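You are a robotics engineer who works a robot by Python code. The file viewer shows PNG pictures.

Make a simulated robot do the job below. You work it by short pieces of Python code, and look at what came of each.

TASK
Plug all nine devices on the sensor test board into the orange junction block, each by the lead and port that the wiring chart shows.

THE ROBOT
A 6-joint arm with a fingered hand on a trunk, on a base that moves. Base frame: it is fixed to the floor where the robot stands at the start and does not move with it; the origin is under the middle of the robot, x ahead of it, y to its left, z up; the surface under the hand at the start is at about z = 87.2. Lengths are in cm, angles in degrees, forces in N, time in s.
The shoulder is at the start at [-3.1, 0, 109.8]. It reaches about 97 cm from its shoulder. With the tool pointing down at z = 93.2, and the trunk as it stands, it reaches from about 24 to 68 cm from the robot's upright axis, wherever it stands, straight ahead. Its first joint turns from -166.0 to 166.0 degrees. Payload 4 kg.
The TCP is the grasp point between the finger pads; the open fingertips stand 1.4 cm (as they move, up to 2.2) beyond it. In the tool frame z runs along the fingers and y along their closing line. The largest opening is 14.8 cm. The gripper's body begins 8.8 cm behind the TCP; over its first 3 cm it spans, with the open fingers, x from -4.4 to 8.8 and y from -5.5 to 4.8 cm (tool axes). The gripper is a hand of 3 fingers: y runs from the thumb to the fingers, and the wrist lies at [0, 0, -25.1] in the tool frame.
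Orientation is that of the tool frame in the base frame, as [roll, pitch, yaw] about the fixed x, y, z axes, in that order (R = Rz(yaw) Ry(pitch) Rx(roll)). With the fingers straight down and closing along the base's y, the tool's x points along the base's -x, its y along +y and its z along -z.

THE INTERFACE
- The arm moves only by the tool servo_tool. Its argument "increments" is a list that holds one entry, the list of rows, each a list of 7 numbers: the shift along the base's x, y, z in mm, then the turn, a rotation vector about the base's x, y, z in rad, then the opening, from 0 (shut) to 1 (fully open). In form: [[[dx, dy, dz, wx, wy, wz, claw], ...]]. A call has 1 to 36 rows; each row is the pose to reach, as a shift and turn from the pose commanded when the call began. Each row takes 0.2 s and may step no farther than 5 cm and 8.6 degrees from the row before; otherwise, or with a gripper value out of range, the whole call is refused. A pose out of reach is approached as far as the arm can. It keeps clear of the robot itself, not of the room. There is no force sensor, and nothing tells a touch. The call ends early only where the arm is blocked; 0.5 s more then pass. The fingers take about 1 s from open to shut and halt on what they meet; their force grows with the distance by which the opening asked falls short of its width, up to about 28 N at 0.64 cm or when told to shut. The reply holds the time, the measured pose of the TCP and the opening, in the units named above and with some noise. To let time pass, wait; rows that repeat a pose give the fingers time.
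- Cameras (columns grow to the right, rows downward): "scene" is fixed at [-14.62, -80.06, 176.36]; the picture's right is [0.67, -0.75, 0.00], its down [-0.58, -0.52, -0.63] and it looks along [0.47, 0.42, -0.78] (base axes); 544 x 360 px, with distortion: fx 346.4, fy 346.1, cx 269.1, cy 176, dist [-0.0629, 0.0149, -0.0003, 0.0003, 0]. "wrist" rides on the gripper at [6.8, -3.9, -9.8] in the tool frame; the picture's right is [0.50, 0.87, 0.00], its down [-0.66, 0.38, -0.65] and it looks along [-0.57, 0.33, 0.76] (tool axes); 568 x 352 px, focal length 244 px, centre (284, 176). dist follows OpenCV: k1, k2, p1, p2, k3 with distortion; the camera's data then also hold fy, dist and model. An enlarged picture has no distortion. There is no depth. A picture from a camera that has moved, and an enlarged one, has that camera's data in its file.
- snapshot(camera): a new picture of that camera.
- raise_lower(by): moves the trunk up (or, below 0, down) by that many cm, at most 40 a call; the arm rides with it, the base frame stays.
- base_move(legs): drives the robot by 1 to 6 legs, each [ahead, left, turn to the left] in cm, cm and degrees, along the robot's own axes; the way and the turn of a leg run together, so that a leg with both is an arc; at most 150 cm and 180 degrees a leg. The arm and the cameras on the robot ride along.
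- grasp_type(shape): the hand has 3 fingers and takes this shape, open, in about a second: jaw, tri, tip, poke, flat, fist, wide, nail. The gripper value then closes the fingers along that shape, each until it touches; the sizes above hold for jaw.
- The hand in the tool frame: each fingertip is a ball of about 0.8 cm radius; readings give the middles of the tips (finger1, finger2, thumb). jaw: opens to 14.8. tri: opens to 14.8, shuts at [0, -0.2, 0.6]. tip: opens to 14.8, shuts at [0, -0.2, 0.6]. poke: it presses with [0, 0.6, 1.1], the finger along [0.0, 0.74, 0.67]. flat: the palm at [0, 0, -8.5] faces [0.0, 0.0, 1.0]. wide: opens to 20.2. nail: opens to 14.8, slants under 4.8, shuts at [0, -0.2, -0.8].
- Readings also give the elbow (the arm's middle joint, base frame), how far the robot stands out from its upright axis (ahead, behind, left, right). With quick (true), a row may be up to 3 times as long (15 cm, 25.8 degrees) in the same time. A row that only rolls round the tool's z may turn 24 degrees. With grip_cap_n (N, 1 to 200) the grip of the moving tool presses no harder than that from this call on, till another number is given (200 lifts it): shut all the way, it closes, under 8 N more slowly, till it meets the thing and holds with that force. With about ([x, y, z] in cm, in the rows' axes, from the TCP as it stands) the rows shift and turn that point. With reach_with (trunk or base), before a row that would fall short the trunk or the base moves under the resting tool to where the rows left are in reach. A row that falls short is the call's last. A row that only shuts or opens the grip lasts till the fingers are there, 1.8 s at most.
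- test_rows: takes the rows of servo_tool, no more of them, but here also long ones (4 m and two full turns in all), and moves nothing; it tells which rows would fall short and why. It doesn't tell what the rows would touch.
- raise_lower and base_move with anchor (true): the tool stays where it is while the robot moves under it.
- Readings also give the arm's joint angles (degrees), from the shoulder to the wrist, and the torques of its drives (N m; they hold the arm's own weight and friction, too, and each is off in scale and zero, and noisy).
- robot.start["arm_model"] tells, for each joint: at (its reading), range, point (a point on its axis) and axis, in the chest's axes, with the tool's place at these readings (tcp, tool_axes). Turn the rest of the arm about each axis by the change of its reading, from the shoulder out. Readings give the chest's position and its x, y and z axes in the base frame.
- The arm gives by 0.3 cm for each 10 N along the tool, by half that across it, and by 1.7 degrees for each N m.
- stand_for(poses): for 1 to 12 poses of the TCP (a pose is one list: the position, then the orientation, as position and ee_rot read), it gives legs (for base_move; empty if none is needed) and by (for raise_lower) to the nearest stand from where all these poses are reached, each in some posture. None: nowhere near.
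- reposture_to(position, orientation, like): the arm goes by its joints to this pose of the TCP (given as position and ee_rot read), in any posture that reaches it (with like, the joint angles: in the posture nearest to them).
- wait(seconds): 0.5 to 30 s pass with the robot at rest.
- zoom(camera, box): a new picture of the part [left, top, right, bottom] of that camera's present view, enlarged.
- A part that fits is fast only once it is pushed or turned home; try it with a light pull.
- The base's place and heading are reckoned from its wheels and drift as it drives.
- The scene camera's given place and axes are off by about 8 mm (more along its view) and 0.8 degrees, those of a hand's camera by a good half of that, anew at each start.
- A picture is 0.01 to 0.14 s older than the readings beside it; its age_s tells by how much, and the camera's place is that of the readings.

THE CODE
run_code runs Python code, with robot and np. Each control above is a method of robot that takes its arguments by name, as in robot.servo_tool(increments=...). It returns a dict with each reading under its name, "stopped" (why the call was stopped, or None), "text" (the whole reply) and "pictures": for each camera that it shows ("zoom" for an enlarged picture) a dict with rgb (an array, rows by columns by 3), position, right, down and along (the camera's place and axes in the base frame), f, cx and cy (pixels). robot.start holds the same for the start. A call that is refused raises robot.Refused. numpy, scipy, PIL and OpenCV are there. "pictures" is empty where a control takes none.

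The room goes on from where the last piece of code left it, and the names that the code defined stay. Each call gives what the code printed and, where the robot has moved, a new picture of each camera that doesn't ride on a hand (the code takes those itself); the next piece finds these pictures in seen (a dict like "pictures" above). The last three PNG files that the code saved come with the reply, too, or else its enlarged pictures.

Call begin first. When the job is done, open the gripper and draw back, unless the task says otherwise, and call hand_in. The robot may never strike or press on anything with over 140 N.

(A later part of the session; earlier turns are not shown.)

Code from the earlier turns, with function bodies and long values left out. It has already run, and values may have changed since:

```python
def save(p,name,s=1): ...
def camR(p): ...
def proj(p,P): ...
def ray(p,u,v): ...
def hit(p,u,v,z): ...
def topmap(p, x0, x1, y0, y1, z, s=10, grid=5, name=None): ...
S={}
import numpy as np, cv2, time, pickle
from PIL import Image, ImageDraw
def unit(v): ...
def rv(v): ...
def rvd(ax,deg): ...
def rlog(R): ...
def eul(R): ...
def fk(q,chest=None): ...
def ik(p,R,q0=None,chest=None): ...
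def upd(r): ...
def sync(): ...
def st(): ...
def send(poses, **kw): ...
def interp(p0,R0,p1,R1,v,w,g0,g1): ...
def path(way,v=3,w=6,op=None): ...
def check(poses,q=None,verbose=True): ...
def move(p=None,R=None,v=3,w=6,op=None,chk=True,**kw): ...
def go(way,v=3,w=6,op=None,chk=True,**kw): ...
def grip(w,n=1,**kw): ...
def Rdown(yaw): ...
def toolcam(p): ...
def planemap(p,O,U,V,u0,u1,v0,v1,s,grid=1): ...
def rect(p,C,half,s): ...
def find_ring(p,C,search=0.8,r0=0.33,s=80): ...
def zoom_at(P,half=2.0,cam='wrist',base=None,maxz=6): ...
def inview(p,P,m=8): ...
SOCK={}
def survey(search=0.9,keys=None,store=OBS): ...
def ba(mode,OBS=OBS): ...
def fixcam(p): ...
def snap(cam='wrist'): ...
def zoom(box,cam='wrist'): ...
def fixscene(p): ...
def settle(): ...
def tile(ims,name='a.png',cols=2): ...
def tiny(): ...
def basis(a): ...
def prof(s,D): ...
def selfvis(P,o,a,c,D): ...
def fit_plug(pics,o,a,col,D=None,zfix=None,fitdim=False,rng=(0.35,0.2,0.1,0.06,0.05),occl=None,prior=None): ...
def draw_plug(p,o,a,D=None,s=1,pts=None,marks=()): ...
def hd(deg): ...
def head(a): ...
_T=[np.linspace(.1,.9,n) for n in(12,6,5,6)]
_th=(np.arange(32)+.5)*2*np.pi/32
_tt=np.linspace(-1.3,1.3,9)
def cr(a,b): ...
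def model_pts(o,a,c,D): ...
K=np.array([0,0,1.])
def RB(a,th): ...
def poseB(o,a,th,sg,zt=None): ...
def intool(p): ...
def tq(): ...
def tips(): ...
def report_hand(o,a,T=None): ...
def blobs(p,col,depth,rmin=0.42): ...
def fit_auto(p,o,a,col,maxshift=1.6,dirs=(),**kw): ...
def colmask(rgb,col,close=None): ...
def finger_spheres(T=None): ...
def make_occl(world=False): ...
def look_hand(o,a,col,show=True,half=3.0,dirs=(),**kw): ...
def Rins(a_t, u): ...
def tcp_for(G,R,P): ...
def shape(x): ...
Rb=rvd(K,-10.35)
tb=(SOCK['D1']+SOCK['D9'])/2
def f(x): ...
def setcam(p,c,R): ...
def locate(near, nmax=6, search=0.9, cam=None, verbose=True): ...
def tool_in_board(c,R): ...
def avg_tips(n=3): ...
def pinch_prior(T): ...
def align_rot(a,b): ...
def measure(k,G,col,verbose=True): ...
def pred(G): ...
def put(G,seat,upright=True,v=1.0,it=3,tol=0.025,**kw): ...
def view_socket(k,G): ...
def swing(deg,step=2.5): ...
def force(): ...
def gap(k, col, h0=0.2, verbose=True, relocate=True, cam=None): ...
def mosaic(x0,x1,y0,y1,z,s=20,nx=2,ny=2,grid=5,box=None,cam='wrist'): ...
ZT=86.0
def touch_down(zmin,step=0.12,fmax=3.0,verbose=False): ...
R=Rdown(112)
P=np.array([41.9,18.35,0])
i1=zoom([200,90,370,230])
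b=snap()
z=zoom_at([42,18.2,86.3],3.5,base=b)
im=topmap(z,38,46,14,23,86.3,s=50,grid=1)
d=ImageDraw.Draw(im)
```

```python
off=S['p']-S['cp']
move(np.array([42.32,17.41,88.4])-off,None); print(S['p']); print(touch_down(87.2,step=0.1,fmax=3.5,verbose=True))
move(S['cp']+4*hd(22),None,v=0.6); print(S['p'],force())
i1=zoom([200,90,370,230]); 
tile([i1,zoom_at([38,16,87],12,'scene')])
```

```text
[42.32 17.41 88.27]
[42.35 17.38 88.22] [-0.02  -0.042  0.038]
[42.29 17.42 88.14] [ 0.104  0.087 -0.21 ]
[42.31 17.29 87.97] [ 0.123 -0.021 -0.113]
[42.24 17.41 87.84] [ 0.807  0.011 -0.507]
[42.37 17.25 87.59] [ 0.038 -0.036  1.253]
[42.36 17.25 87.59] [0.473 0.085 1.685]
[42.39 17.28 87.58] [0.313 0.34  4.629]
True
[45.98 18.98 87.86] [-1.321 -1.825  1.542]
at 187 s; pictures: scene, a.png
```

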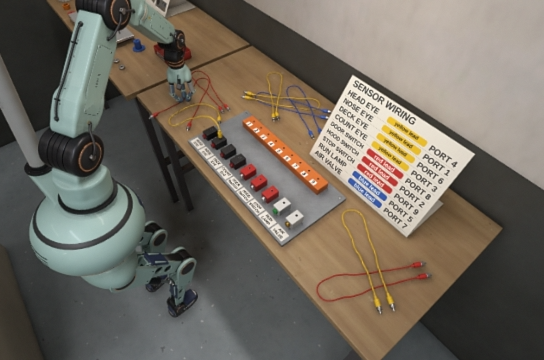

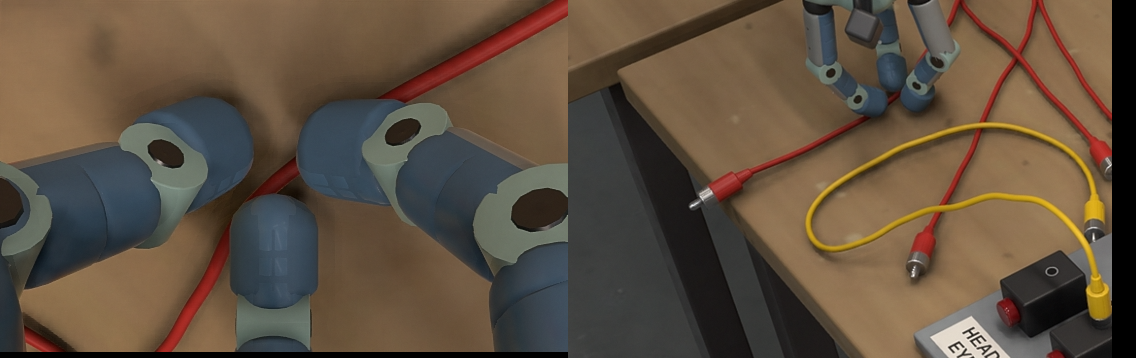

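```python
move(S['cp']+6*hd(15)-[0,0,0.05],None,v=0.7); print(S['p'],force())
move(S['cp']+[0,0,10],None)
move([33,10,110],Rdown(60),op=14.8); settle(); st()
im=mosaic(26,68,-12,34,86.5,s=22,nx=3,ny=2); im.save('a.png')
```

```text
[51.63 20.45 87.85] [-3.668 -1.471  0.623]
p [33.12, 9.81, 109.66] rot [179.9, 0.1, 150.2] w 14.68 q [-17.1, -6.7, 0.0, 115.2, -2.9, 62.9, -41.9] t 194.6 stop None
at 195 s; pictures: scene, a.png
```

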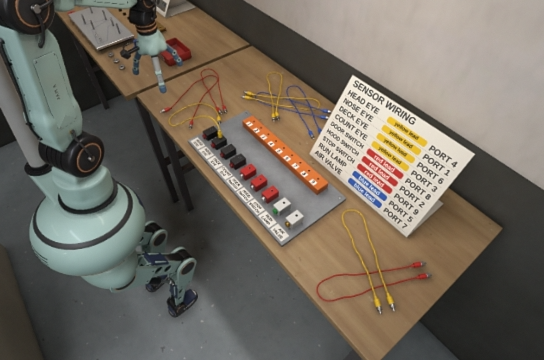

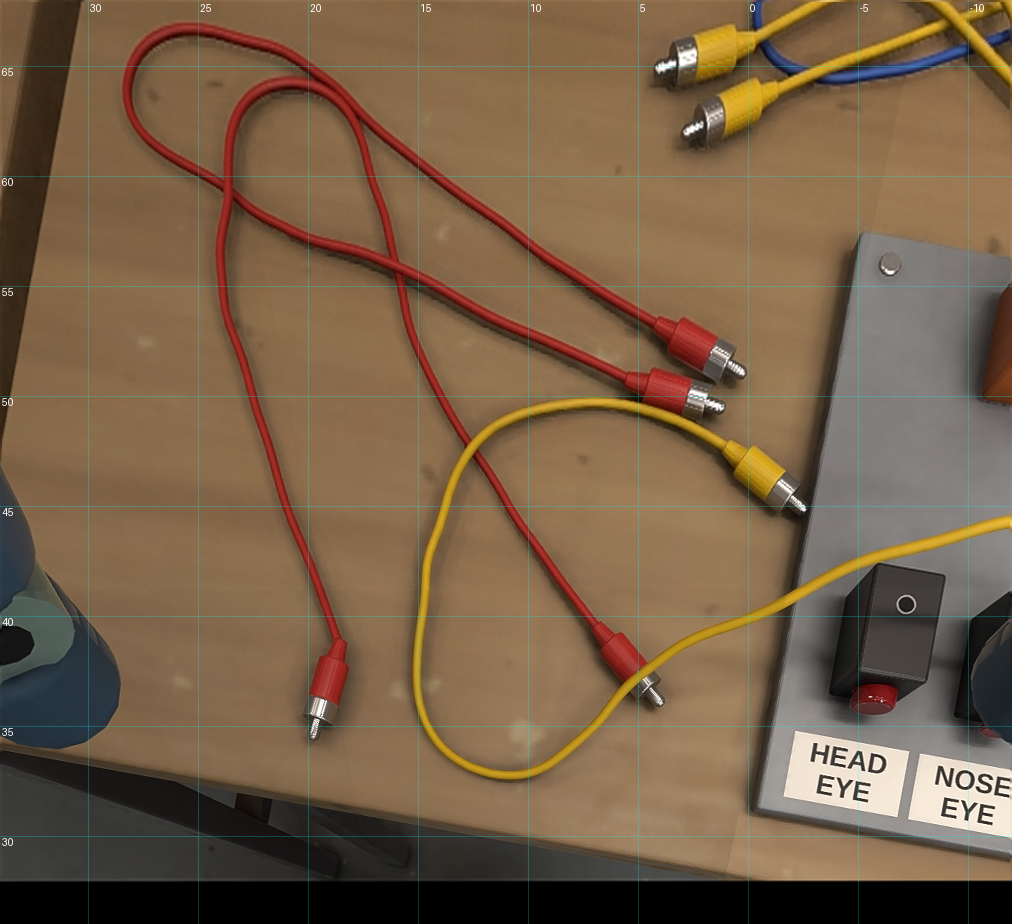

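```python
cal=[]
for p,R in [([33,-13,104],rvd([0,1,0],-15)@Rdown(60)),([37,-20,103],rvd([1,0,0],15)@Rdown(125)),([42,-14,104],Rdown(-100))]:
    move(p,R,w=8); settle(); c,Rc=locate('D2',nmax=8); z=setcam(zoom_at(SOCK['D2']+[0,0,1.8],2.3,base=S['locb']),c,Rc); cal.append(z)
tile(cal); st()
```

```text
rings ['D1', 'D3', 'D4', 'D5', 'P1', 'P2', 'P3', 'P4'] rot [-0.06 -0.09  0.03] shift [0.07 0.02 0.08] res 0.6
rings ['D1', 'D3', 'D4', 'P1', 'P2', 'P4'] rot [ 0.06 -0.08  0.12] shift [-0.03  0.05  0.06] res 1.2
Traceback (most recent call last):
  File "code44", line 4, in <module>
    move(p,R,w=8); settle(); c,Rc=locate('D2',nmax=8); z=setcam(zoom_at(SOCK['D2']+[0,0,1.8],2.3,base=S['locb']),c,Rc); cal.append(z)
    ~~~~^^^^^^^^^
RuntimeError: path not feasible 13.98 85.6 [  24.   10.    0.  106. -164.  -56. -113.]
at 200 s; pictures: scene, 625_zoom.png, 626_zoom.png, 627_zoom.png
```

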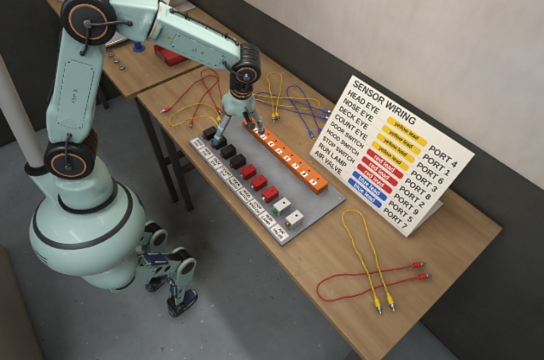

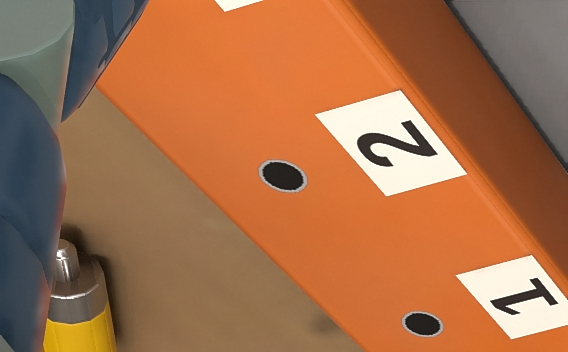

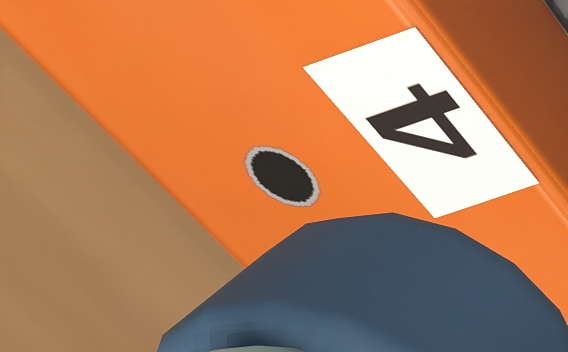

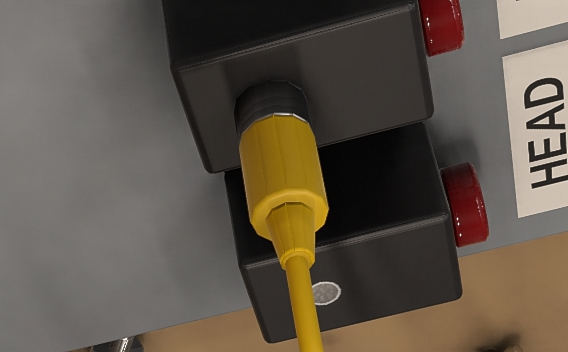

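```python
go([([39,-17,104],Rdown(20)),([42,-14,104],Rdown(-100))],w=8); settle(); c,Rc=locate('D2',nmax=8); z=setcam(zoom_at(SOCK['D2']+[0,0,1.8],2.3,base=S['locb']),c,Rc); cal.append(z)
lib14=r'''
DIM=dict(Lp=0.96,rp=0.25,Lc=0.91,rc=0.68,Lb=1.88,rb=0.685,Lr=0.95,r1=0.44,r2=0.30,r6=0.66)
_L=np.r_[np.tile(np.repeat([0,1,2,3],[12,6,5,6]),2),np.repeat([4,5,6],32),np.full(9,7)]
def model_pts(o,a,c,D):
    w=c-o; wp=w-(w@a)*a; dist=np.linalg.norm(wp); e1=wp/dist; e2=cr(a,e1); sb=-D['Lc']-D['Lb']
    seg=[(-D['Lc'],sb,D['rb'],D['rb']),(0,-D['Lc'],D['rc'],D['rc']),(D['Lp']-D['rp'],0,D['rp'],D['rp']),(sb,sb-D['Lr'],D['r1'],D['r2'])]
    s=np.concatenate([g[0]+(g[1]-g[0])*t for g,t in zip(seg,_T)]); r=np.concatenate([g[2]+(g[3]-g[2])*t for g,t in zip(seg,_T)]); k=np.concatenate([np.full(len(t),(g[3]-g[2])/(g[1]-g[0])) for g,t in zip(seg,_T)])
    cs=np.clip((r+k*(w@a-s))/dist,-1,1); sn=np.sqrt(1-cs*cs); P=[];T=[]
    for sg in(1,-1):
        n=cs[:,None]*e1+sg*sn[:,None]*e2; P.append(o+s[:,None]*a+r[:,None]*n); T.append(a+k[:,None]*n)
    n=np.cos(_th)[:,None]*e1+np.sin(_th)[:,None]*e2; t=-np.sin(_th)[:,None]*e1+np.cos(_th)[:,None]*e2
    for s_,r_ in((-D['Lc'],D['rb']),(0,D['rc']),(sb,D['r6'])): P.append(o+s_*a+r_*n); T.append(t)
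    ct=o+(D['Lp']-D['rp'])*a; v=unit(c-ct); f1=unit(a-(a@v)*v); f2=cr(v,f1)
    P.append(ct+D['rp']*(np.cos(_tt)[:,None]*f1+np.sin(_tt)[:,None]*f2)); T.append(-np.sin(_tt)[:,None]*f1+np.cos(_tt)[:,None]*f2)
    return np.vstack(P),np.vstack(T),_L
_near6=np.zeros(len(_L),bool); _near6[np.where(_L==6)[0][np.cos(_th)>0.1]]=True
def selfvis(P,o,a,c,D):
    d=c-P; d/=np.linalg.norm(d,axis=1)[:,None]; t=np.arange(0.06,5,0.06)
    Q=P[:,None]+t[None,:,None]*d[:,None]-o; s=Q@a; r=np.linalg.norm(Q-s[...,None]*a,axis=2)
    v=~((r<prof(s,D)-0.04)&(r<prof(s+.03,D)-.04)&(r<prof(s-.03,D)-.04)).any(1)
    if (c-o)@a<-D['Lc']-D['Lb']: v&=~_near6
    # relief edges that lie in front of the body are same-coloured: drop
    t=np.arange(0.06,4,0.08); m=_L==3
    Q=P[m][:,None]-t[None,:,None]*d[m][:,None]-o; s=Q@a; r=np.linalg.norm(Q-s[...,None]*a,axis=2)
    v[m]&=~((r<0.72)&(s>-D['Lc']-D['Lb'])&(s<0)).any(1)
    return v
'''
open('lib14.py','w').write(lib14); exec(lib14)
oc=lambda P,c,p:P[:,2]<90.04
F=fit_plug(cal,SOCK['D2'],-K,'y',occl=oc,rng=(0.15,0.08,0.05,0.04)); print(F['o']-SOCK['D2'],F['a'],F['nin'],F['nall'])
F=fit_plug(cal,F['o'],F['a'],'y',occl=oc,fitdim=True,rng=(0.08,0.05,0.04,0.04)); print(F['o']-SOCK['D2'],F['a'],F['nin'],F['nall'],{k:round(float(v),3) for k,v in F['D'].items()})
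tile([draw_plug(z,F['o'],F['a'],F['D'],s=2).crop((368,100,768,620)) for z in cal],cols=3)
```

```text
rings ['D1', 'D3', 'D4', 'D5', 'P3', 'P4', 'P8'] rot [-0.    0.15  0.08] shift [-0.07 -0.14  0.04] res 0.9
[0.014 0.013 0.023] [-0.004 -0.012 -1.   ] 236 267
[0.018 0.011 0.037] [-0.004 -0.013 -1.   ] 228 272 {'Lp': 0.96, 'rp': 0.25, 'Lc': 0.889, 'rc': 0.675, 'Lb': 1.816, 'rb': 0.677, 'Lr': 0.95, 'r1': 0.479, 'r2': 0.291, 'r6': 0.674}
at 207 s; pictures: scene, a.png
```

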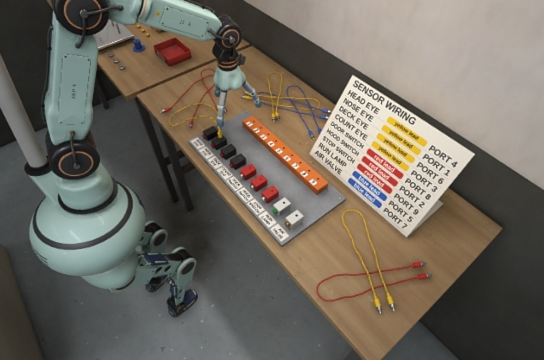

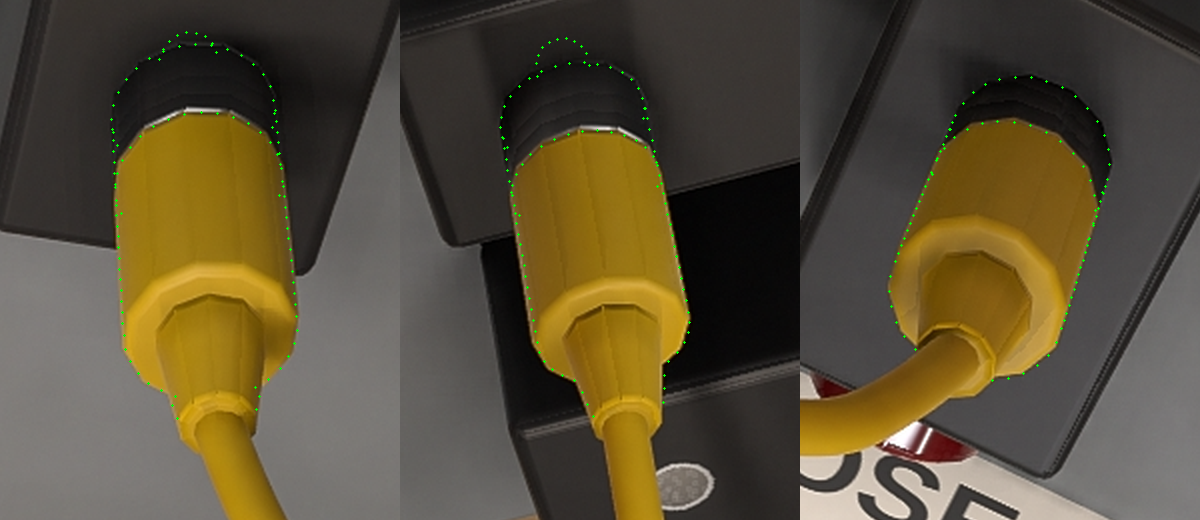

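```python
lib15=r'''
DIM.update(Lb=1.84,r6=0.67,r1=0.46,rb=0.68,Lc=0.9,rc=0.68)
def hand_spheres(w):
    out=[]
    for ang in(30,150,270):
        e=hd(ang); t=(w/2+0.8)*e+0.6*K; d=0.56*e-0.83*K; j=t+2.25*d; m=(5.05+(w-1.9)/3)*e-3.8*K; b=3.6*e-8.7*K
        out+=[[*t,.72],[*(t+.7*d),.85],[*(t+1.4*d),.9],[*j,1.0],[*(j+(m-j)/3),.95],[*(j+(m-j)*2/3),.95],[*m,1.1]]+[[*(m+(b-m)*k/4),1.1] for k in(1,2,3,4)]
    out+=[[0,0,-13,5.2],[7.4,-4.3,-10.8,2.2],[4.5,-2.6,-13,2.2],[0,0,-18,4.2],[0,0,-25,6]]
    return np.array(out)
def plug_spheres(o,a): return np.array([[*(np.array(o)+s*np.array(a)),r] for s,r in((.7,.27),(.2,.3),(-.35,.7),(-.9,.7),(-1.5,.7),(-2.1,.7),(-2.5,.68),(-3.3,.42))])
def box_dist(P,c,half):
    q=np.abs((P-tb)@Rb-np.array(c))-np.array(half); return np.linalg.norm(np.maximum(q,0),axis=1)+np.minimum(q.max(1),0)
BOXES=[([5.3,0,-3.5],[13.7,26.8,0.7])]+[([13.4,0,-1.5],[2.4,19.7,1.5])]+[([-0.9,-(i-4)*5.673,-1.5],[2.4,1.45,1.5]) for i in range(9)]
def clearance(p,R,w,others=(),boxes=True,skip=0):
    H=hand_spheres(w); P=p+H[:,:3]@R.T; r=H[:,3]; out={}
    for i,(o,a) in enumerate(others):
        Q=plug_spheres(o,a); out['pl%d'%i]=round(float((np.linalg.norm(P[:,None]-Q[None,:,:3],axis=2)-r[:,None]-Q[None,:,3]).min()),2)
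    if boxes:
        Pb=P+S.get('boff',0)
        out['board']=round(float((box_dist(Pb,*BOXES[0])-r).min()),2); out['blk']=round(float(min((box_dist(Pb,*b)-r).min() for b in BOXES[1:])),2)
    return out
def see_plug(o,h,col,b=None,z=None,**kw):
    z=ZT+0.68 if z is None else z
    o=np.array([o[0],o[1],z]); a=hd(h) if np.isscalar(h) else unit(h); b=b or snap(); zz=zoom_at(o-1.4*a,3.5,base=b)
    F=fit_auto(zz,o,a,col,zfix=(z,1,5),occl=make_occl(True),dirs=[rvd(K,10)@a,rvd(K,-10)@a],**kw); F['im']=draw_plug(zz,F['o'],F['a']); F['z']=zz
    print('plug',np.round(F['o'],2),'head',round(head(F['a']),1),'inl',F['nin'],F['nall']); return F
'''
open('lib15.py','w').write(lib15); exec(lib15)
go([([44,-6,104],Rdown(-20)),([47,2,100],Rdown(52))],w=8); settle(); st()
b=snap(); Y=see_plug([45.35,-1.85],-128,'y',b); R1=see_plug([49.65,2.0],-100,'r',b); R2=see_plug([51.5,1.1],-118,'r',b)
oth=[(R1['o'],R1['a']),(R2['o'],R2['a'])]
for th in(40,45,50):
  for w in(2.4,2.1):
    p,R=poseB(Y['o'],Y['a'],th,-2.2); print(th,w,clearance(p,R,w,oth))
tile([Y['im'],R1['im'],R2['im'],b])
```

```text
p [47.02, 2.03, 100.01] rot [-179.9, 0.1, 142.2] w 14.68 q [-2.5, 17.1, 0.0, 99.3, -0.6, 54.9, -49.4] t 211.7 stop None
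plug [45.31 -1.89 86.68] head -129.5 inl 119 132
plug [49.65  1.92 86.67] head -107.6 inl 101 127
plug [51.34  0.92 86.67] head -120.0 inl 97 125
40 2.4 {'pl0': 0.75, 'pl1': -0.07, 'board': 0.98, 'blk': 4.83}
40 2.1 {'pl0': 0.7, 'pl1': -0.04, 'board': 1.0, 'blk': 4.92}
45 2.4 {'pl0': 0.85, 'pl1': 0.18, 'board': 0.99, 'blk': 4.65}
45 2.1 {'pl0': 0.8, 'pl1': 0.21, 'board': 0.94, 'blk': 4.75}
50 2.4 {'pl0': 0.95, 'pl1': 0.42, 'board': 0.76, 'blk': 4.44}
50 2.1 {'pl0': 0.91, 'pl1': 0.45, 'board': 0.72, 'blk': 4.54}
at 212 s; pictures: scene, a.png
```

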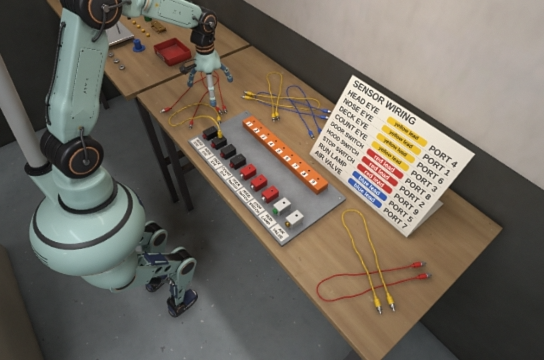

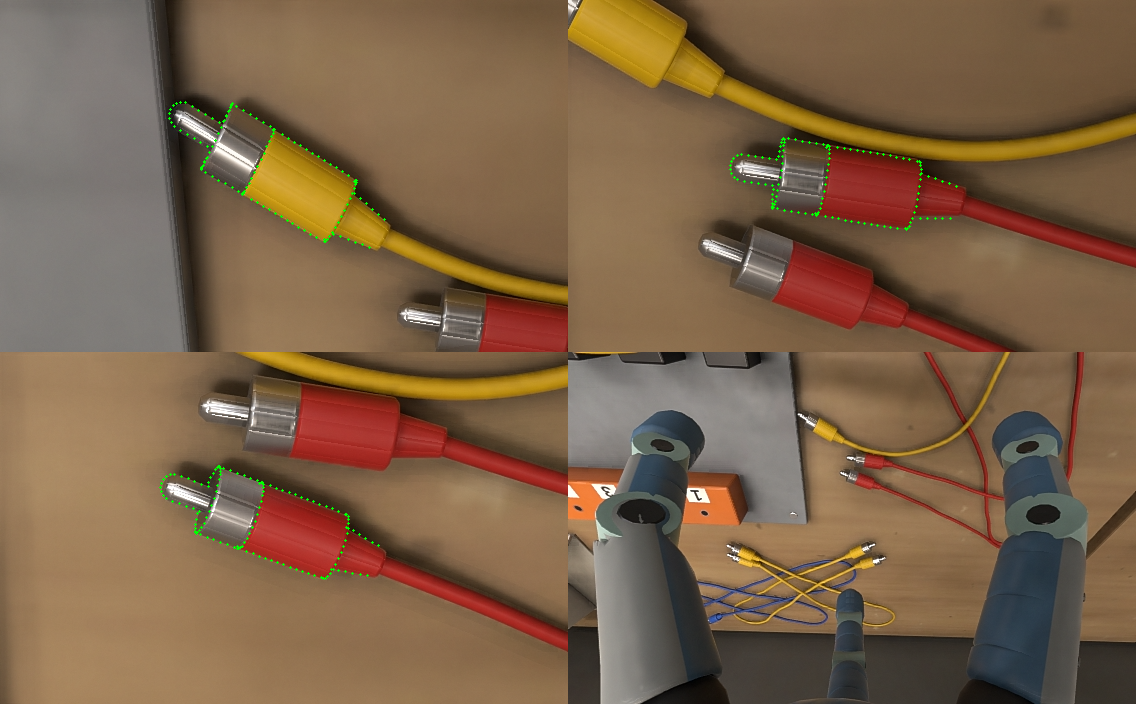

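```python
lib16=r'''
def look_lying(o,a,col,zw=0.3,zt=None):
    zt=ZT if zt is None else zt
    R,p=S['R'].copy(),S['p'].copy(); up=R.T@K
    def pr(oo,aa): return [(aa@up)*2,((p+R@(oo-1.4*aa))[2]-zt-0.68)*zw]
    at=R.T@a
    G=look_hand(R.T@(o-p),at,col,show=False,prior=pr,dirs=[rvd(up,8)@at,rvd(up,-8)@at])
    G['wo']=p+R@G['o']; G['wa']=R@G['a']
    print('lying',np.round(G['wo'],2),'head',round(head(G['wa']),1),'az',round(G['wa'][2],2),'inl',G['nin'],G['nall']); return G
def goto_meas(p,R,v=1.0,it=2,tol=0.07,**kw):
    # drive the measured TCP to p
    off=S['p']-S['cp']; move(p-off*0.5,R,v=v,**kw)
    for i in range(it):
        e=p-S['p']
        if np.linalg.norm(e[:2])<tol and abs(e[2])<0.15: break
        move(S['cp']+0.6*e,None)
def hoverB(o,a,col,th=42,sg=-2.25,w=2.4,zt=None,dyaw=0):
    p,R=poseB(o,rvd(K,dyaw)@a,th,sg,zt); S['pk']=dict(th=th,sg=sg,w=w,zt=zt,col=col,dyaw=dyaw)
    move(p+[0,0,6],R,op=w); move(p+[0,0,2.4],R,v=1.5); settle()
    return look_lying(o,a,col,zt=zt)
def graspB(G,wg=1.0,lift=3.0):
    k=S['pk']; col=k['col']
    def tgt(G):
        p,R=poseB(G['wo'],G['wa'],k['th'],k['sg'],G['wo'][2]-0.68-1.4*G['wa'][2]); m=p+R@np.array([0,0.855,0.6]); R=rvd(K,k['dyaw'])@R
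        return m-R@np.array([0,0.855,0.6]),R
    p,R=tgt(G); goto_meas(p+[0,0,1.5],R); goto_meas(p+[0,0,0.75],R,v=0.5); settle()
    G=look_lying(G['wo'],G['wa'],col,zt=k['zt']); p,R=tgt(G); G0=G
    e=p-S['p']; print('err',np.round(e,2)); move(S['cp']+[0.7*e[0],0.7*e[1],0],R)
    ok=touch_down(p[2]-0.6,step=0.12,fmax=2.8); print('touch',ok,'dz',round(S['p'][2]-p[2],2),np.round(force(),1))
    if S['p'][2]-p[2]>0.62: print('too high: resting on something'); return G0
    for w,dz in[(1.9,0.05),(1.5,0.1),(wg,0.0)]:
        move(S['cp']-[0,0,dz],None,op=w,grip_cap_n=200); grip(w,1)
    move(S['cp']+[0,0,lift],None,v=0.6); settle()
    t=np.radians(k['th']); a=np.array([0,-np.sin(t),np.cos(t)]); m=(tips()[0]+tips()[1])/2
    G=look_hand(m-k['sg']*a,a,col,dirs=[rvd([1,0,0],8)@a,rvd([1,0,0],-8)@a]); print('w',S['r']['grip_width'],tips().ravel()); G['im0']=G0['im']
    return G
'''
open('lib16.py','w').write(lib16); exec(lib16)
G=hoverB(Y['o'],Y['a'],'y',th=43); st()
tile([G['im'],G['b']])
```

```text
lying [45.39 -2.04 86.72] head -129.5 az 0.0 inl 58 64
p [46.76, -0.48, 90.11] rot [-133.3, -0.2, 140.5] w 2.36 q [-12.6, 49.7, 0.0, 71.0, -28.0, 91.2, -27.5] t 215.4 stop None
at 215 s; pictures: scene, a.png
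```

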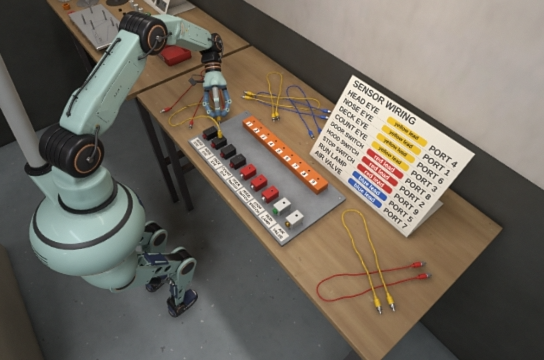

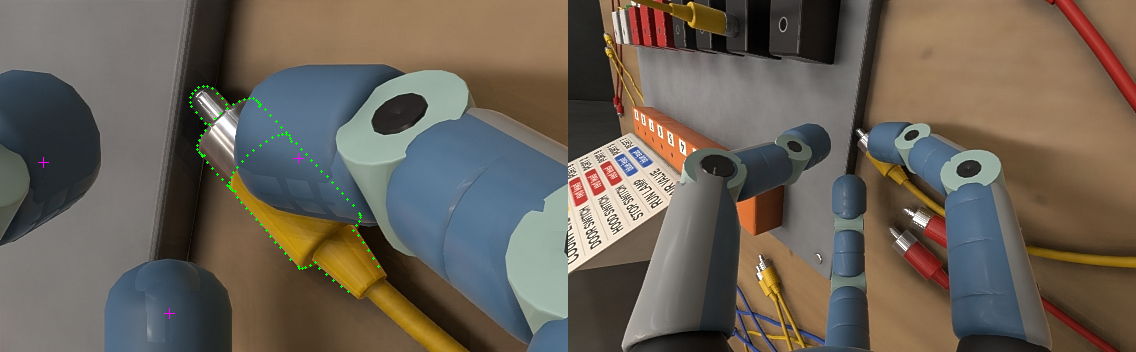

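```python
G=graspB(G); tile([G.get('im0',G['im']),G['im']])
```

```text
lying [45.42 -1.93 86.76] head -129.1 az -0.0 inl 69 84
err [-0.15  0.27 -0.67]
touch True dz -0.06 [-0.   0.3  3.5]
inl 28 38 plug o [-1.592 -0.413  4.928] a [ 0.119 -0.477  0.871] tilt 29.5 | tips s [-3.905 -4.158 -3.904] dist [3.581 1.779 3.093]
w 1.19 [ 1.12  0.22  0.42 -1.17  0.29  0.48 -0.09 -0.52  0.18]
at 229 s; pictures: scene, a.png
```

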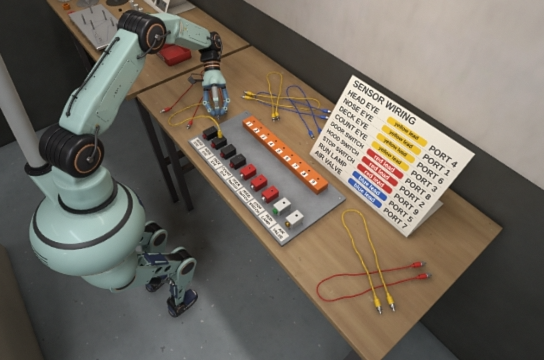

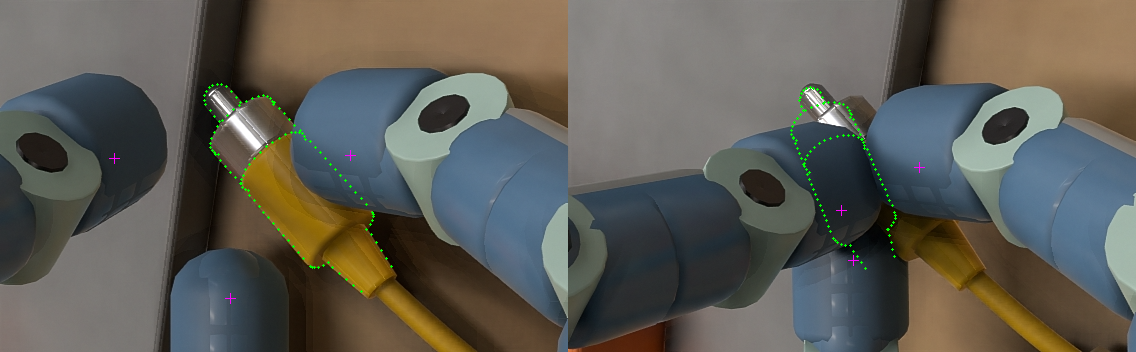

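```python
move(S['cp']-[0,0,2.6],None,v=0.6); grip(2.3,2); settle()
G=look_lying(np.array([45.42,-1.93,86.76]),hd(-129),'y'); k=S['pk']
p,R=poseB(G['wo'],G['wa'],k['th'],k['sg'],G['wo'][2]-0.68); e=p-S['p']; print(e)
move(S['cp']+[0.7*e[0],0.7*e[1],0.15],R)
print(touch_down(p[2]-0.6,step=0.12,fmax=2.8),S['p']-p)
for w,dz in[(1.9,0.05),(1.55,0.1),(1.2,0.0)]:
    move(S['cp']-[0,0,dz],None,op=w); grip(w,1); print(w,S['r']['grip_width'],tips().ravel())
move(S['cp']+[0,0,3],None,v=0.6); settle(); print(S['r']['grip_width'],tips().ravel())
t=np.radians(43); a=np.array([0,-np.sin(t),np.cos(t)]); m=(tips()[0]+tips()[1])/2
G2=look_hand(m+2.25*a,a,'y',dirs=[rvd([1,0,0],8)@a,rvd([1,0,0],-8)@a])
tile([G['im'],G2['im']])
```

```text
lying [45.75 -2.69 86.84] head -115.3 az 0.0 inl 40 71
[ 0.03  -0.617 -0.059]
True [ 0.08   0.267 -0.051]
1.9 2.01 [ 1.29  0.61  0.38 -1.24  0.57  0.37  0.07 -1.43  0.34]
1.55 2.0 [ 1.22  0.51  0.22 -1.06  0.39  0.3  -0.05 -1.28  0.32]
1.2 2.03 [ 1.12  0.42  0.19 -1.12  0.23  0.23  0.04 -1.14  0.34]
1.87 [ 1.12  0.52  0.18 -1.15  0.46  0.11 -0.03 -1.02  0.28]
inl 28 34 plug o [-0.236 -1.091  1.533] a [ 0.032 -0.943  0.332] tilt 70.6 | tips s [-1.924 -1.963 -0.476] dist [1.6   1.187 1.179]
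at 241 s; pictures: scene, a.png
```

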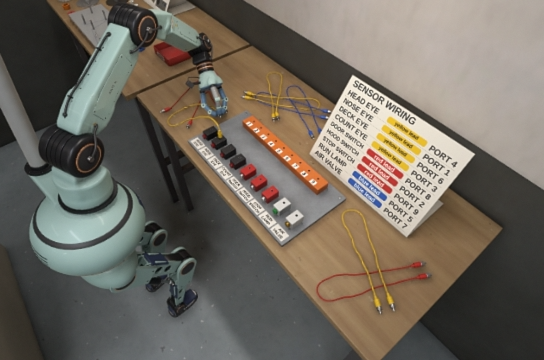

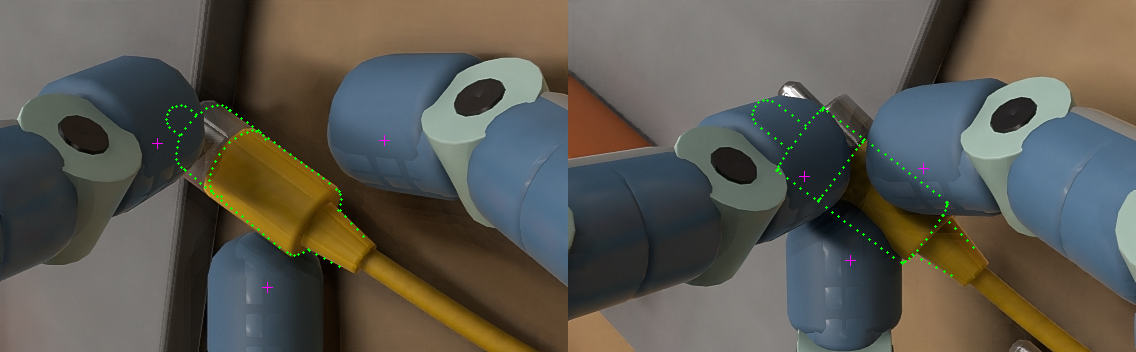

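```python
def fit_hand(z,col,T=None,tilts=(38,46,54,62),ss=(1.8,2.3),offs=(0,0.35),verbose=False):
    T=tips() if T is None else T; m=(T[0]+T[1])/2; oc=make_occl(); res=[]
    for t in tilts:
        t=np.radians(t); a=np.array([0,-np.sin(t),np.cos(t)]); n=np.array([0,np.cos(t),np.sin(t)])
        for s in ss:
            for of in offs:
                r=fit_plug([z],m+s*a+of*n,a,col,occl=oc,prior=pinch_prior(T),rng=(0.3,0.15,0.08,0.05)); res.append(r)
    res.sort(key=lambda r:-r['nin'])
    if verbose:
        for r in res[:5]: print(r['nin'],r['nall'],end=' '); report_hand(r['o'],r['a'])
    return res[0]
z=intool(zoom([235,100,345,200])); t=time.time(); G=fit_hand(z,'y',verbose=True); print(time.time()-t)
tile([draw_plug(z,G['o'],G['a'],s=1.5,marks=tips()),zoom_at(S['p'],3.5,'scene')],cols=2)
```

```text
39 45 plug o [ 0.007 -0.782  1.903] a [ 0.009 -0.82   0.572] tilt 55.1 | tips s [-2.044 -2.056 -0.734] dist [1.314 1.369 1.468]
38 43 plug o [ 0.007 -0.785  1.904] a [ 0.009 -0.82   0.572] tilt 55.1 | tips s [-2.046 -2.058 -0.736] dist [1.314 1.368 1.466]
31 42 plug o [ 0.019 -0.887  1.749] a [ 0.016 -0.856  0.517] tilt 58.9 | tips s [-1.998 -2.019 -0.647] dist [1.29  1.338 1.327]
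27 36 plug o [-0.227 -0.501  2.2  ] a [-0.097 -0.703  0.705] tilt 45.2 | tips s [-2.273 -2.059 -1.008] dist [1.332 1.381 1.726]
26 29 plug o [-1.582 -0.672  3.953] a [-0.369 -0.151  0.917] tilt 23.5 | tips s [-4.637 -3.854 -3.888] dist [1.205 1.174 0.949]
3.6521644592285156
at 241 s; pictures: a.png
```

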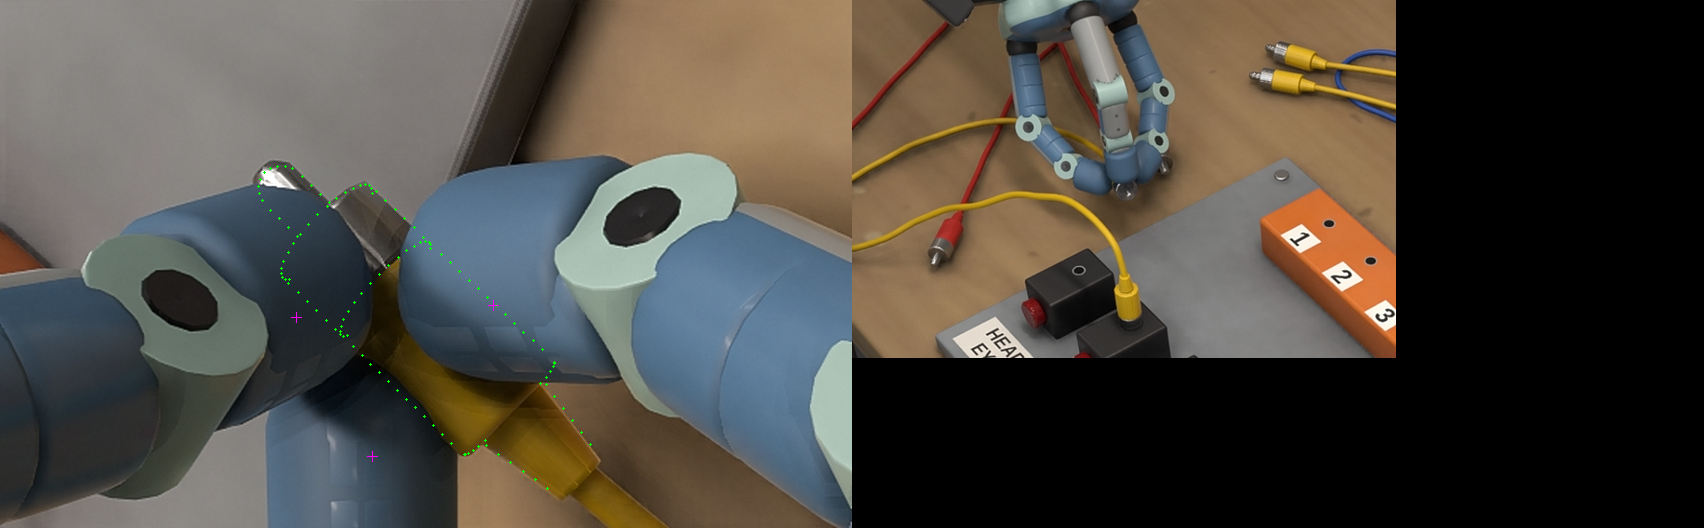

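```python
def lay(G,o,h,zt=None,w=2.4,v=2):
    zt=ZT if zt is None else zt
    th=np.degrees(np.arctan2(-G['a'][1],G['a'][2])); R=RB(hd(h),th); P=np.array([o[0],o[1],zt+0.68]); p=P-R@G['o']
    move(p+[0,0,2.5],R,v=v); move(p+[0,0,0.6],R,v=1); ok=touch_down(p[2]-0.6,step=0.2,fmax=2); print('laid',ok,S['p']-p)
    move(S['cp']+[0,0,0.15],None); grip(w,2); move(S['cp']+[0,0,2],None,v=1); settle()
    return look_lying(P,hd(h),S['pk']['col'],zt=zt)
G=lay(G,[43.3,1.2],-122); i0=G['im']
src=lib16.replace('wg=1.0','wg=1.17').replace("for w,dz in[(1.9,0.05),(1.5,0.1),(wg,0.0)]:","for w,dz in[(1.9,0.0),(1.55,0.08),(wg,0.0)]:").replace("grip(w,1)\n","grip(w,1); print(w,S['r']['grip_width'],tips().ravel())\n").replace("th=42","th=39")
exec(src); open('lib16.py','w').write(src)
p,R=poseB(G['wo'],G['wa'],39,-2.25); print(clearance(p,R,2.4,oth))
S['pk'].update(th=39); move(p+[0,0,2.4],R); settle(); G=look_lying(G['wo'],G['wa'],'y')
tile([i0,G['im']])
```

```text
laid True [ 0.037 -0.044 -0.123]
lying [43.4   1.13 86.68] head -123.7 az -0.01 inl 72 82
{'pl0': -0.35, 'pl1': 0.77, 'board': 3.27, 'blk': 5.8}
lying [43.55  1.05 86.65] head -123.7 az -0.0 inl 56 63
at 249 s; pictures: scene, a.png
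```

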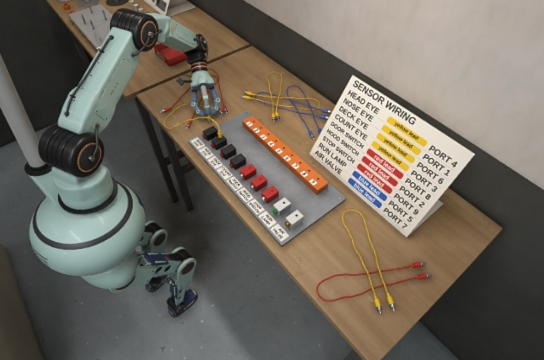

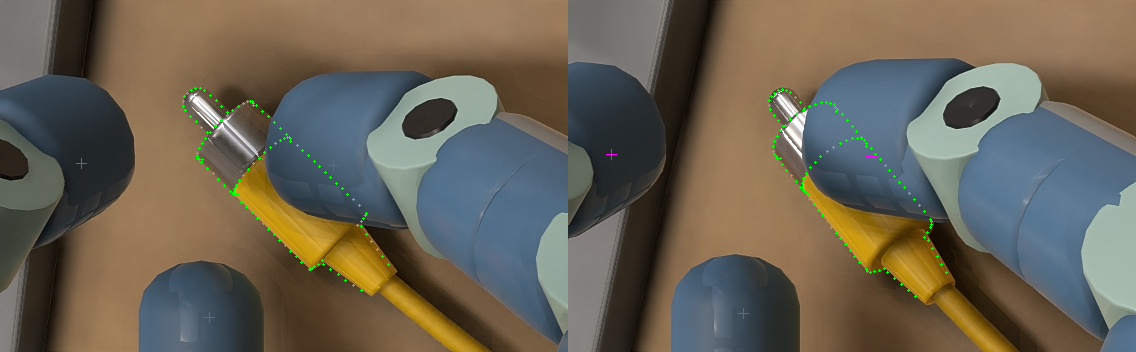

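```python
G=graspB(G); tile([G.get('im0',G['im']),G['im']])
```

```text
lying [43.43  1.27 86.72] head -123.2 az -0.01 inl 80 88
err [-0.16  0.19 -0.58]
touch True dz 0.05 [-0.9  0.6  3.4]
1.9 1.82 [ 1.57  0.91  0.58 -1.6   0.83  0.64  0.03 -1.75  0.61]
1.55 1.54 [ 1.4   0.87  0.65 -1.42  0.8   0.57 -0.03 -1.61  0.56]
1.17 1.24 [ 1.27  0.24  0.58 -1.19  0.24  0.42 -0.02 -1.1   0.38]
inl 60 67 plug o [ 0.089 -0.829  2.885] a [ 0.027 -0.617  0.786] tilt 38.2 | tips s [-2.707 -2.675 -1.441] dist [1.326 1.422 1.869]
w 1.17 [ 1.3   0.61  0.53 -1.39  0.63  0.68 -0.01 -1.41  0.6 ]
at 263 s; pictures: scene, a.png
```

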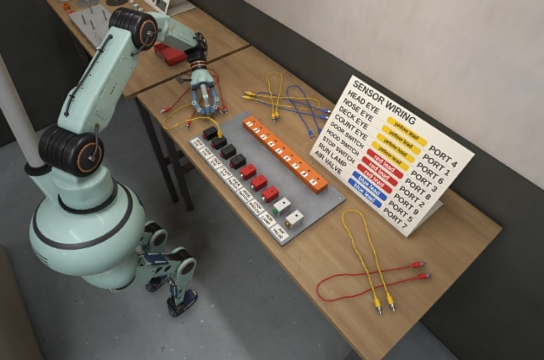

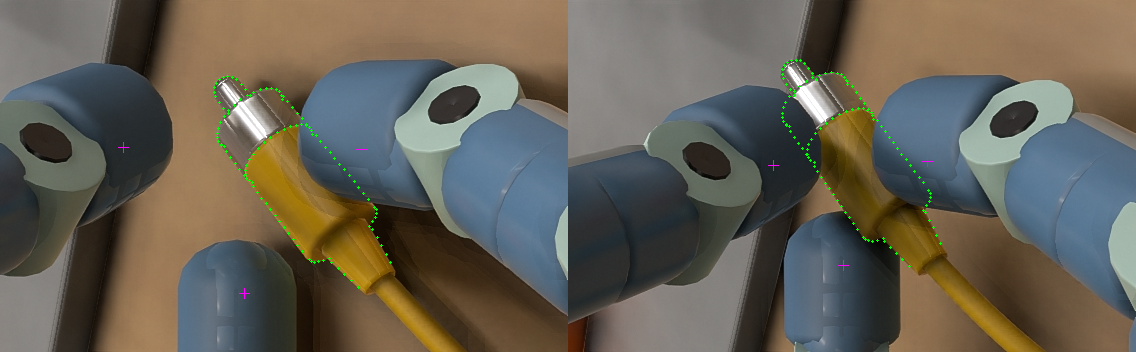

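```python
R=Rins(G['a'],-123); p=tcp_for(G,R,[46,1,95])
go([(S['cp']+[0,0,4],None),(p,R)],2,5); settle()
G=look_hand(G['o'],G['a'],'y',dirs=[rvd([1,0,0],8)@G['a'],rvd([1,0,0],-8)@G['a']],prior=pinch_prior(tips())); i0=G['im']; print(tips().ravel(),S['r']['grip_width'])
assert G['nin']>35 and np.linalg.norm(G['o']-[0,-.6,2.5])<1
p=tcp_for(G,R,SOCK['P1']+[0,0,3.0]); go([(p+[0,0,2],R),(p,R)],2,5)
G=measure('P1',G,'y'); st()
tile([i0,view_socket('P1',G),G['b'],zoom_at([45,-3,88],22,'scene')])
```

```text
inl 58 62 plug o [ 0.075 -0.863  2.759] a [ 0.006 -0.665  0.747] tilt 41.7 | tips s [-2.617 -2.687 -1.25 ] dist [1.21  1.209 1.846]
[ 1.24  0.68  0.62 -1.12  0.72  0.58 -0.01 -1.41  0.6 ] 1.24
rings ['P1', 'P2', 'P3'] rot [-0.03  0.01  0.03] shift [-0.07 -0.14  0.06] res 0.6
inl 51 59 plug o [ 0.011 -0.875  2.724] a [-0.003 -0.694  0.72 ] tilt 43.9 | tips s [-2.598 -2.599 -1.159] dist [1.267 1.284 1.859]
  seat [-0.131 -0.075  2.932] tip [-0.152 -0.153  2.187] axis [-0.029 -0.103 -0.994] tq [  1.49 -18.57  -6.34   0.46   0.32   0.01]
p [51.25, -14.58, 95.74] rot [141.9, 1.7, 146.0] w 1.22 q [31.8, 29.6, 0.0, 98.1, 54.7, 56.2, -124.5] t 270.7 stop None
at 271 s; pictures: scene, a.png
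```

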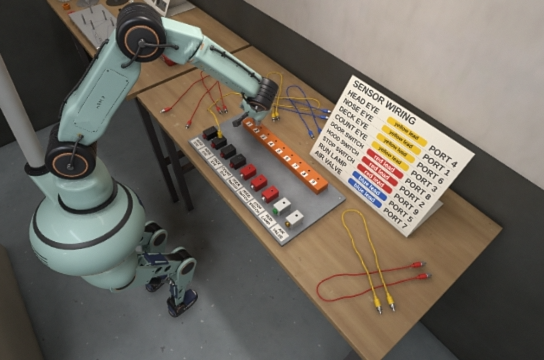

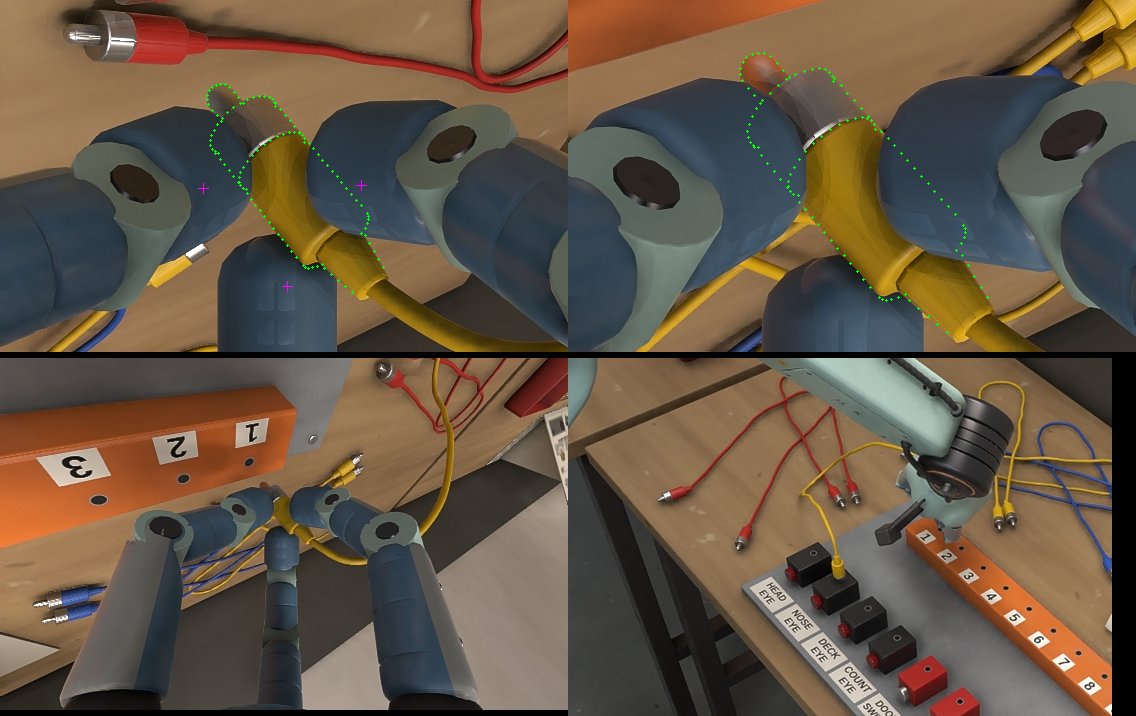

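```python
lib17=r'''
def fit_hand(z,col,G0,T=None):
    T=tips() if T is None else T; oc=make_occl(); res=[]; m=(T[0]+T[1])/2
    pr=pinch_prior(T) if S.get('usepinch',True) else None
    for dt in(0,5,-5):
        Q=rvd([1,0,0],dt)
        for ds in(0,0.15,-0.15):
            a=Q@G0['a']; res.append(fit_plug([z],m+Q@(G0['o']-m)+ds*a,a,col,occl=oc,prior=pr,rng=(0.25,0.12,0.07,0.04,0.04)))
    res.sort(key=lambda r:-r['nin']); top=[r for r in res if r['nin']>=res[0]['nin']-3]
    tp=np.array([r['o']+0.75*r['a'] for r in top]); med=np.median(tp,0); G=top[int(np.argmin(np.linalg.norm(tp-med,axis=1)))]
    G['spread']=float(np.linalg.norm(tp-med,axis=1).max()); return G
def look_held(G0,col,show=True):
    b=intool(snap()); z=intool(zoom_at(G0['o']-1.3*G0['a'],2.2,base=b)); G=fit_hand(z,col,G0); G['z']=z; G['b']=b
    if show: print('inl',G['nin'],G['nall'],'spread',round(G['spread'],2),end=' '); report_hand(G['o'],G['a'])
    G['im']=draw_plug(z,G['o'],G['a'],marks=tips()); return G
def measure(k,G,col,verbose=True):
    settle(); c,Rc=locate(k,verbose=verbose); tp,tR=tool_in_board(c,Rc)
    G=look_held(G,col,verbose)
    G['tp'],G['tR']=tp,tR; G['seat']=tp+tR@G['o']-SOCK[k]; G['ax']=tR@G['a']; G['tip']=G['seat']+0.75*G['ax']
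    G['mp'],G['mR']=S['p'].copy(),S['R'].copy()
    if verbose: print('  seat',G['seat'],'tip',G['tip'],'axis',G['ax'])
    return G
def swing(deg,step=2.5):
    m=(tips()[0]+tips()[1])/2; P=S['cp']+S['cR']@m; n=int(np.ceil(abs(deg)/step)); ps=[]
    for i in range(1,n+1):
        R=S['cR']@rvd([1,0,0],deg*i/n); ps.append((P-R@m,R,S['g']))
    send(ps)
def align(k,G,col):
    put(G,[0,0,2.0],it=2); G=measure(k,G,col)
    put(G,[0,0,1.35],it=2,upright=abs(G['ax'][2])<0.9985); G=measure(k,G,col)
    return G
def enter(k,G,col,fmax=7.5):
    Q=G['tR']@G['mR'].T
    def tipe(): s,ax=pred(G); return s+0.75*ax,s
    for i in range(5):
        t,s=tipe()
        if np.linalg.norm(t[:2])<0.07 and s[2]<1.3: break
        move(S['cp']+Q.T@np.array([-0.55*t[0],-0.55*t[1],0.6*(1.15-s[2])]),None)
    t,s=tipe(); print('start',np.round(t[:2],2),round(s[2],2)); S['tq0']=tq()
    move(S['cp']-[0,0,s[2]-0.72],None,v=0.2)
    for i in range(9):
        t,s=tipe(); f=force(); print('  ',np.round(t[:2],2),round(s[2],2),np.round(f,1))
        if s[2]>0.8 and f[2]>3.0:
            print('blocked on the surface'); move(S['cp']+[0,0,0.9],None); return False
        if f[2]>fmax or s[2]<0.15: break
        move(S['cp']+Q.T@np.array([-0.25*t[0],-0.25*t[1],-0.16]),None)
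    return True
'''
open('lib17.py','w').write(lib17); exec(lib17)
G=align('P1',G,'y'); i0=view_socket('P1',G)
ok=enter('P1',G,'y'); F=gap('P1','y')
tile([i0,F['im']])
```

```text
rings ['P1', 'P2', 'P3'] rot [-0.02  0.    0.07] shift [-0.11 -0.21  0.04] res 0.6
inl 52 60 spread 0.02 plug o [-0.022 -0.91   2.814] a [-0.015 -0.706  0.708] tilt 44.9 | tips s [-2.695 -2.666 -1.215] dist [1.292 1.313 1.917]
  seat [ 0.165 -0.001  1.92 ] tip [ 0.163 -0.018  1.171] axis [-0.003 -0.023 -1.   ]
rings ['P1', 'P2', 'P3'] rot [0.04 0.   0.05] shift [-0.04 -0.16  0.08] res 0.7
inl 53 60 spread 0.01 plug o [ 0.009 -0.887  2.763] a [-0.004 -0.706  0.708] tilt 44.9 | tips s [-2.63  -2.627 -1.163] dist [1.285 1.306 1.898]
  seat [0.058 0.084 1.294] tip [0.049 0.071 0.545] axis [-0.013 -0.017 -1.   ]
start [-0.1  -0.01] 1.03
   [-0.04  0.  ] 0.93 [-0.3  0.2  1.9]
   [-0.14 -0.06] 0.66 [-0.6 -0.4  3.7]
   [-0.09 -0.02] 0.61 [-1.2 -0.3  4.6]
   [ 0.02 -0.08] 0.42 [-1.3 -0.9  3.5]
   [-0.02 -0.08] 0.14 [-0.9 -0.4  2.8]
Traceback (most recent call last):
  File "code54", line 52, in <module>
    ok=enter('P1',G,'y'); F=gap('P1','y')
                            ~~~^^^^^^^^^^
RuntimeError: no rings
at 281 s; pictures: scene, 778_zoom.png, 790_zoom.png, 791_zoom.png
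```

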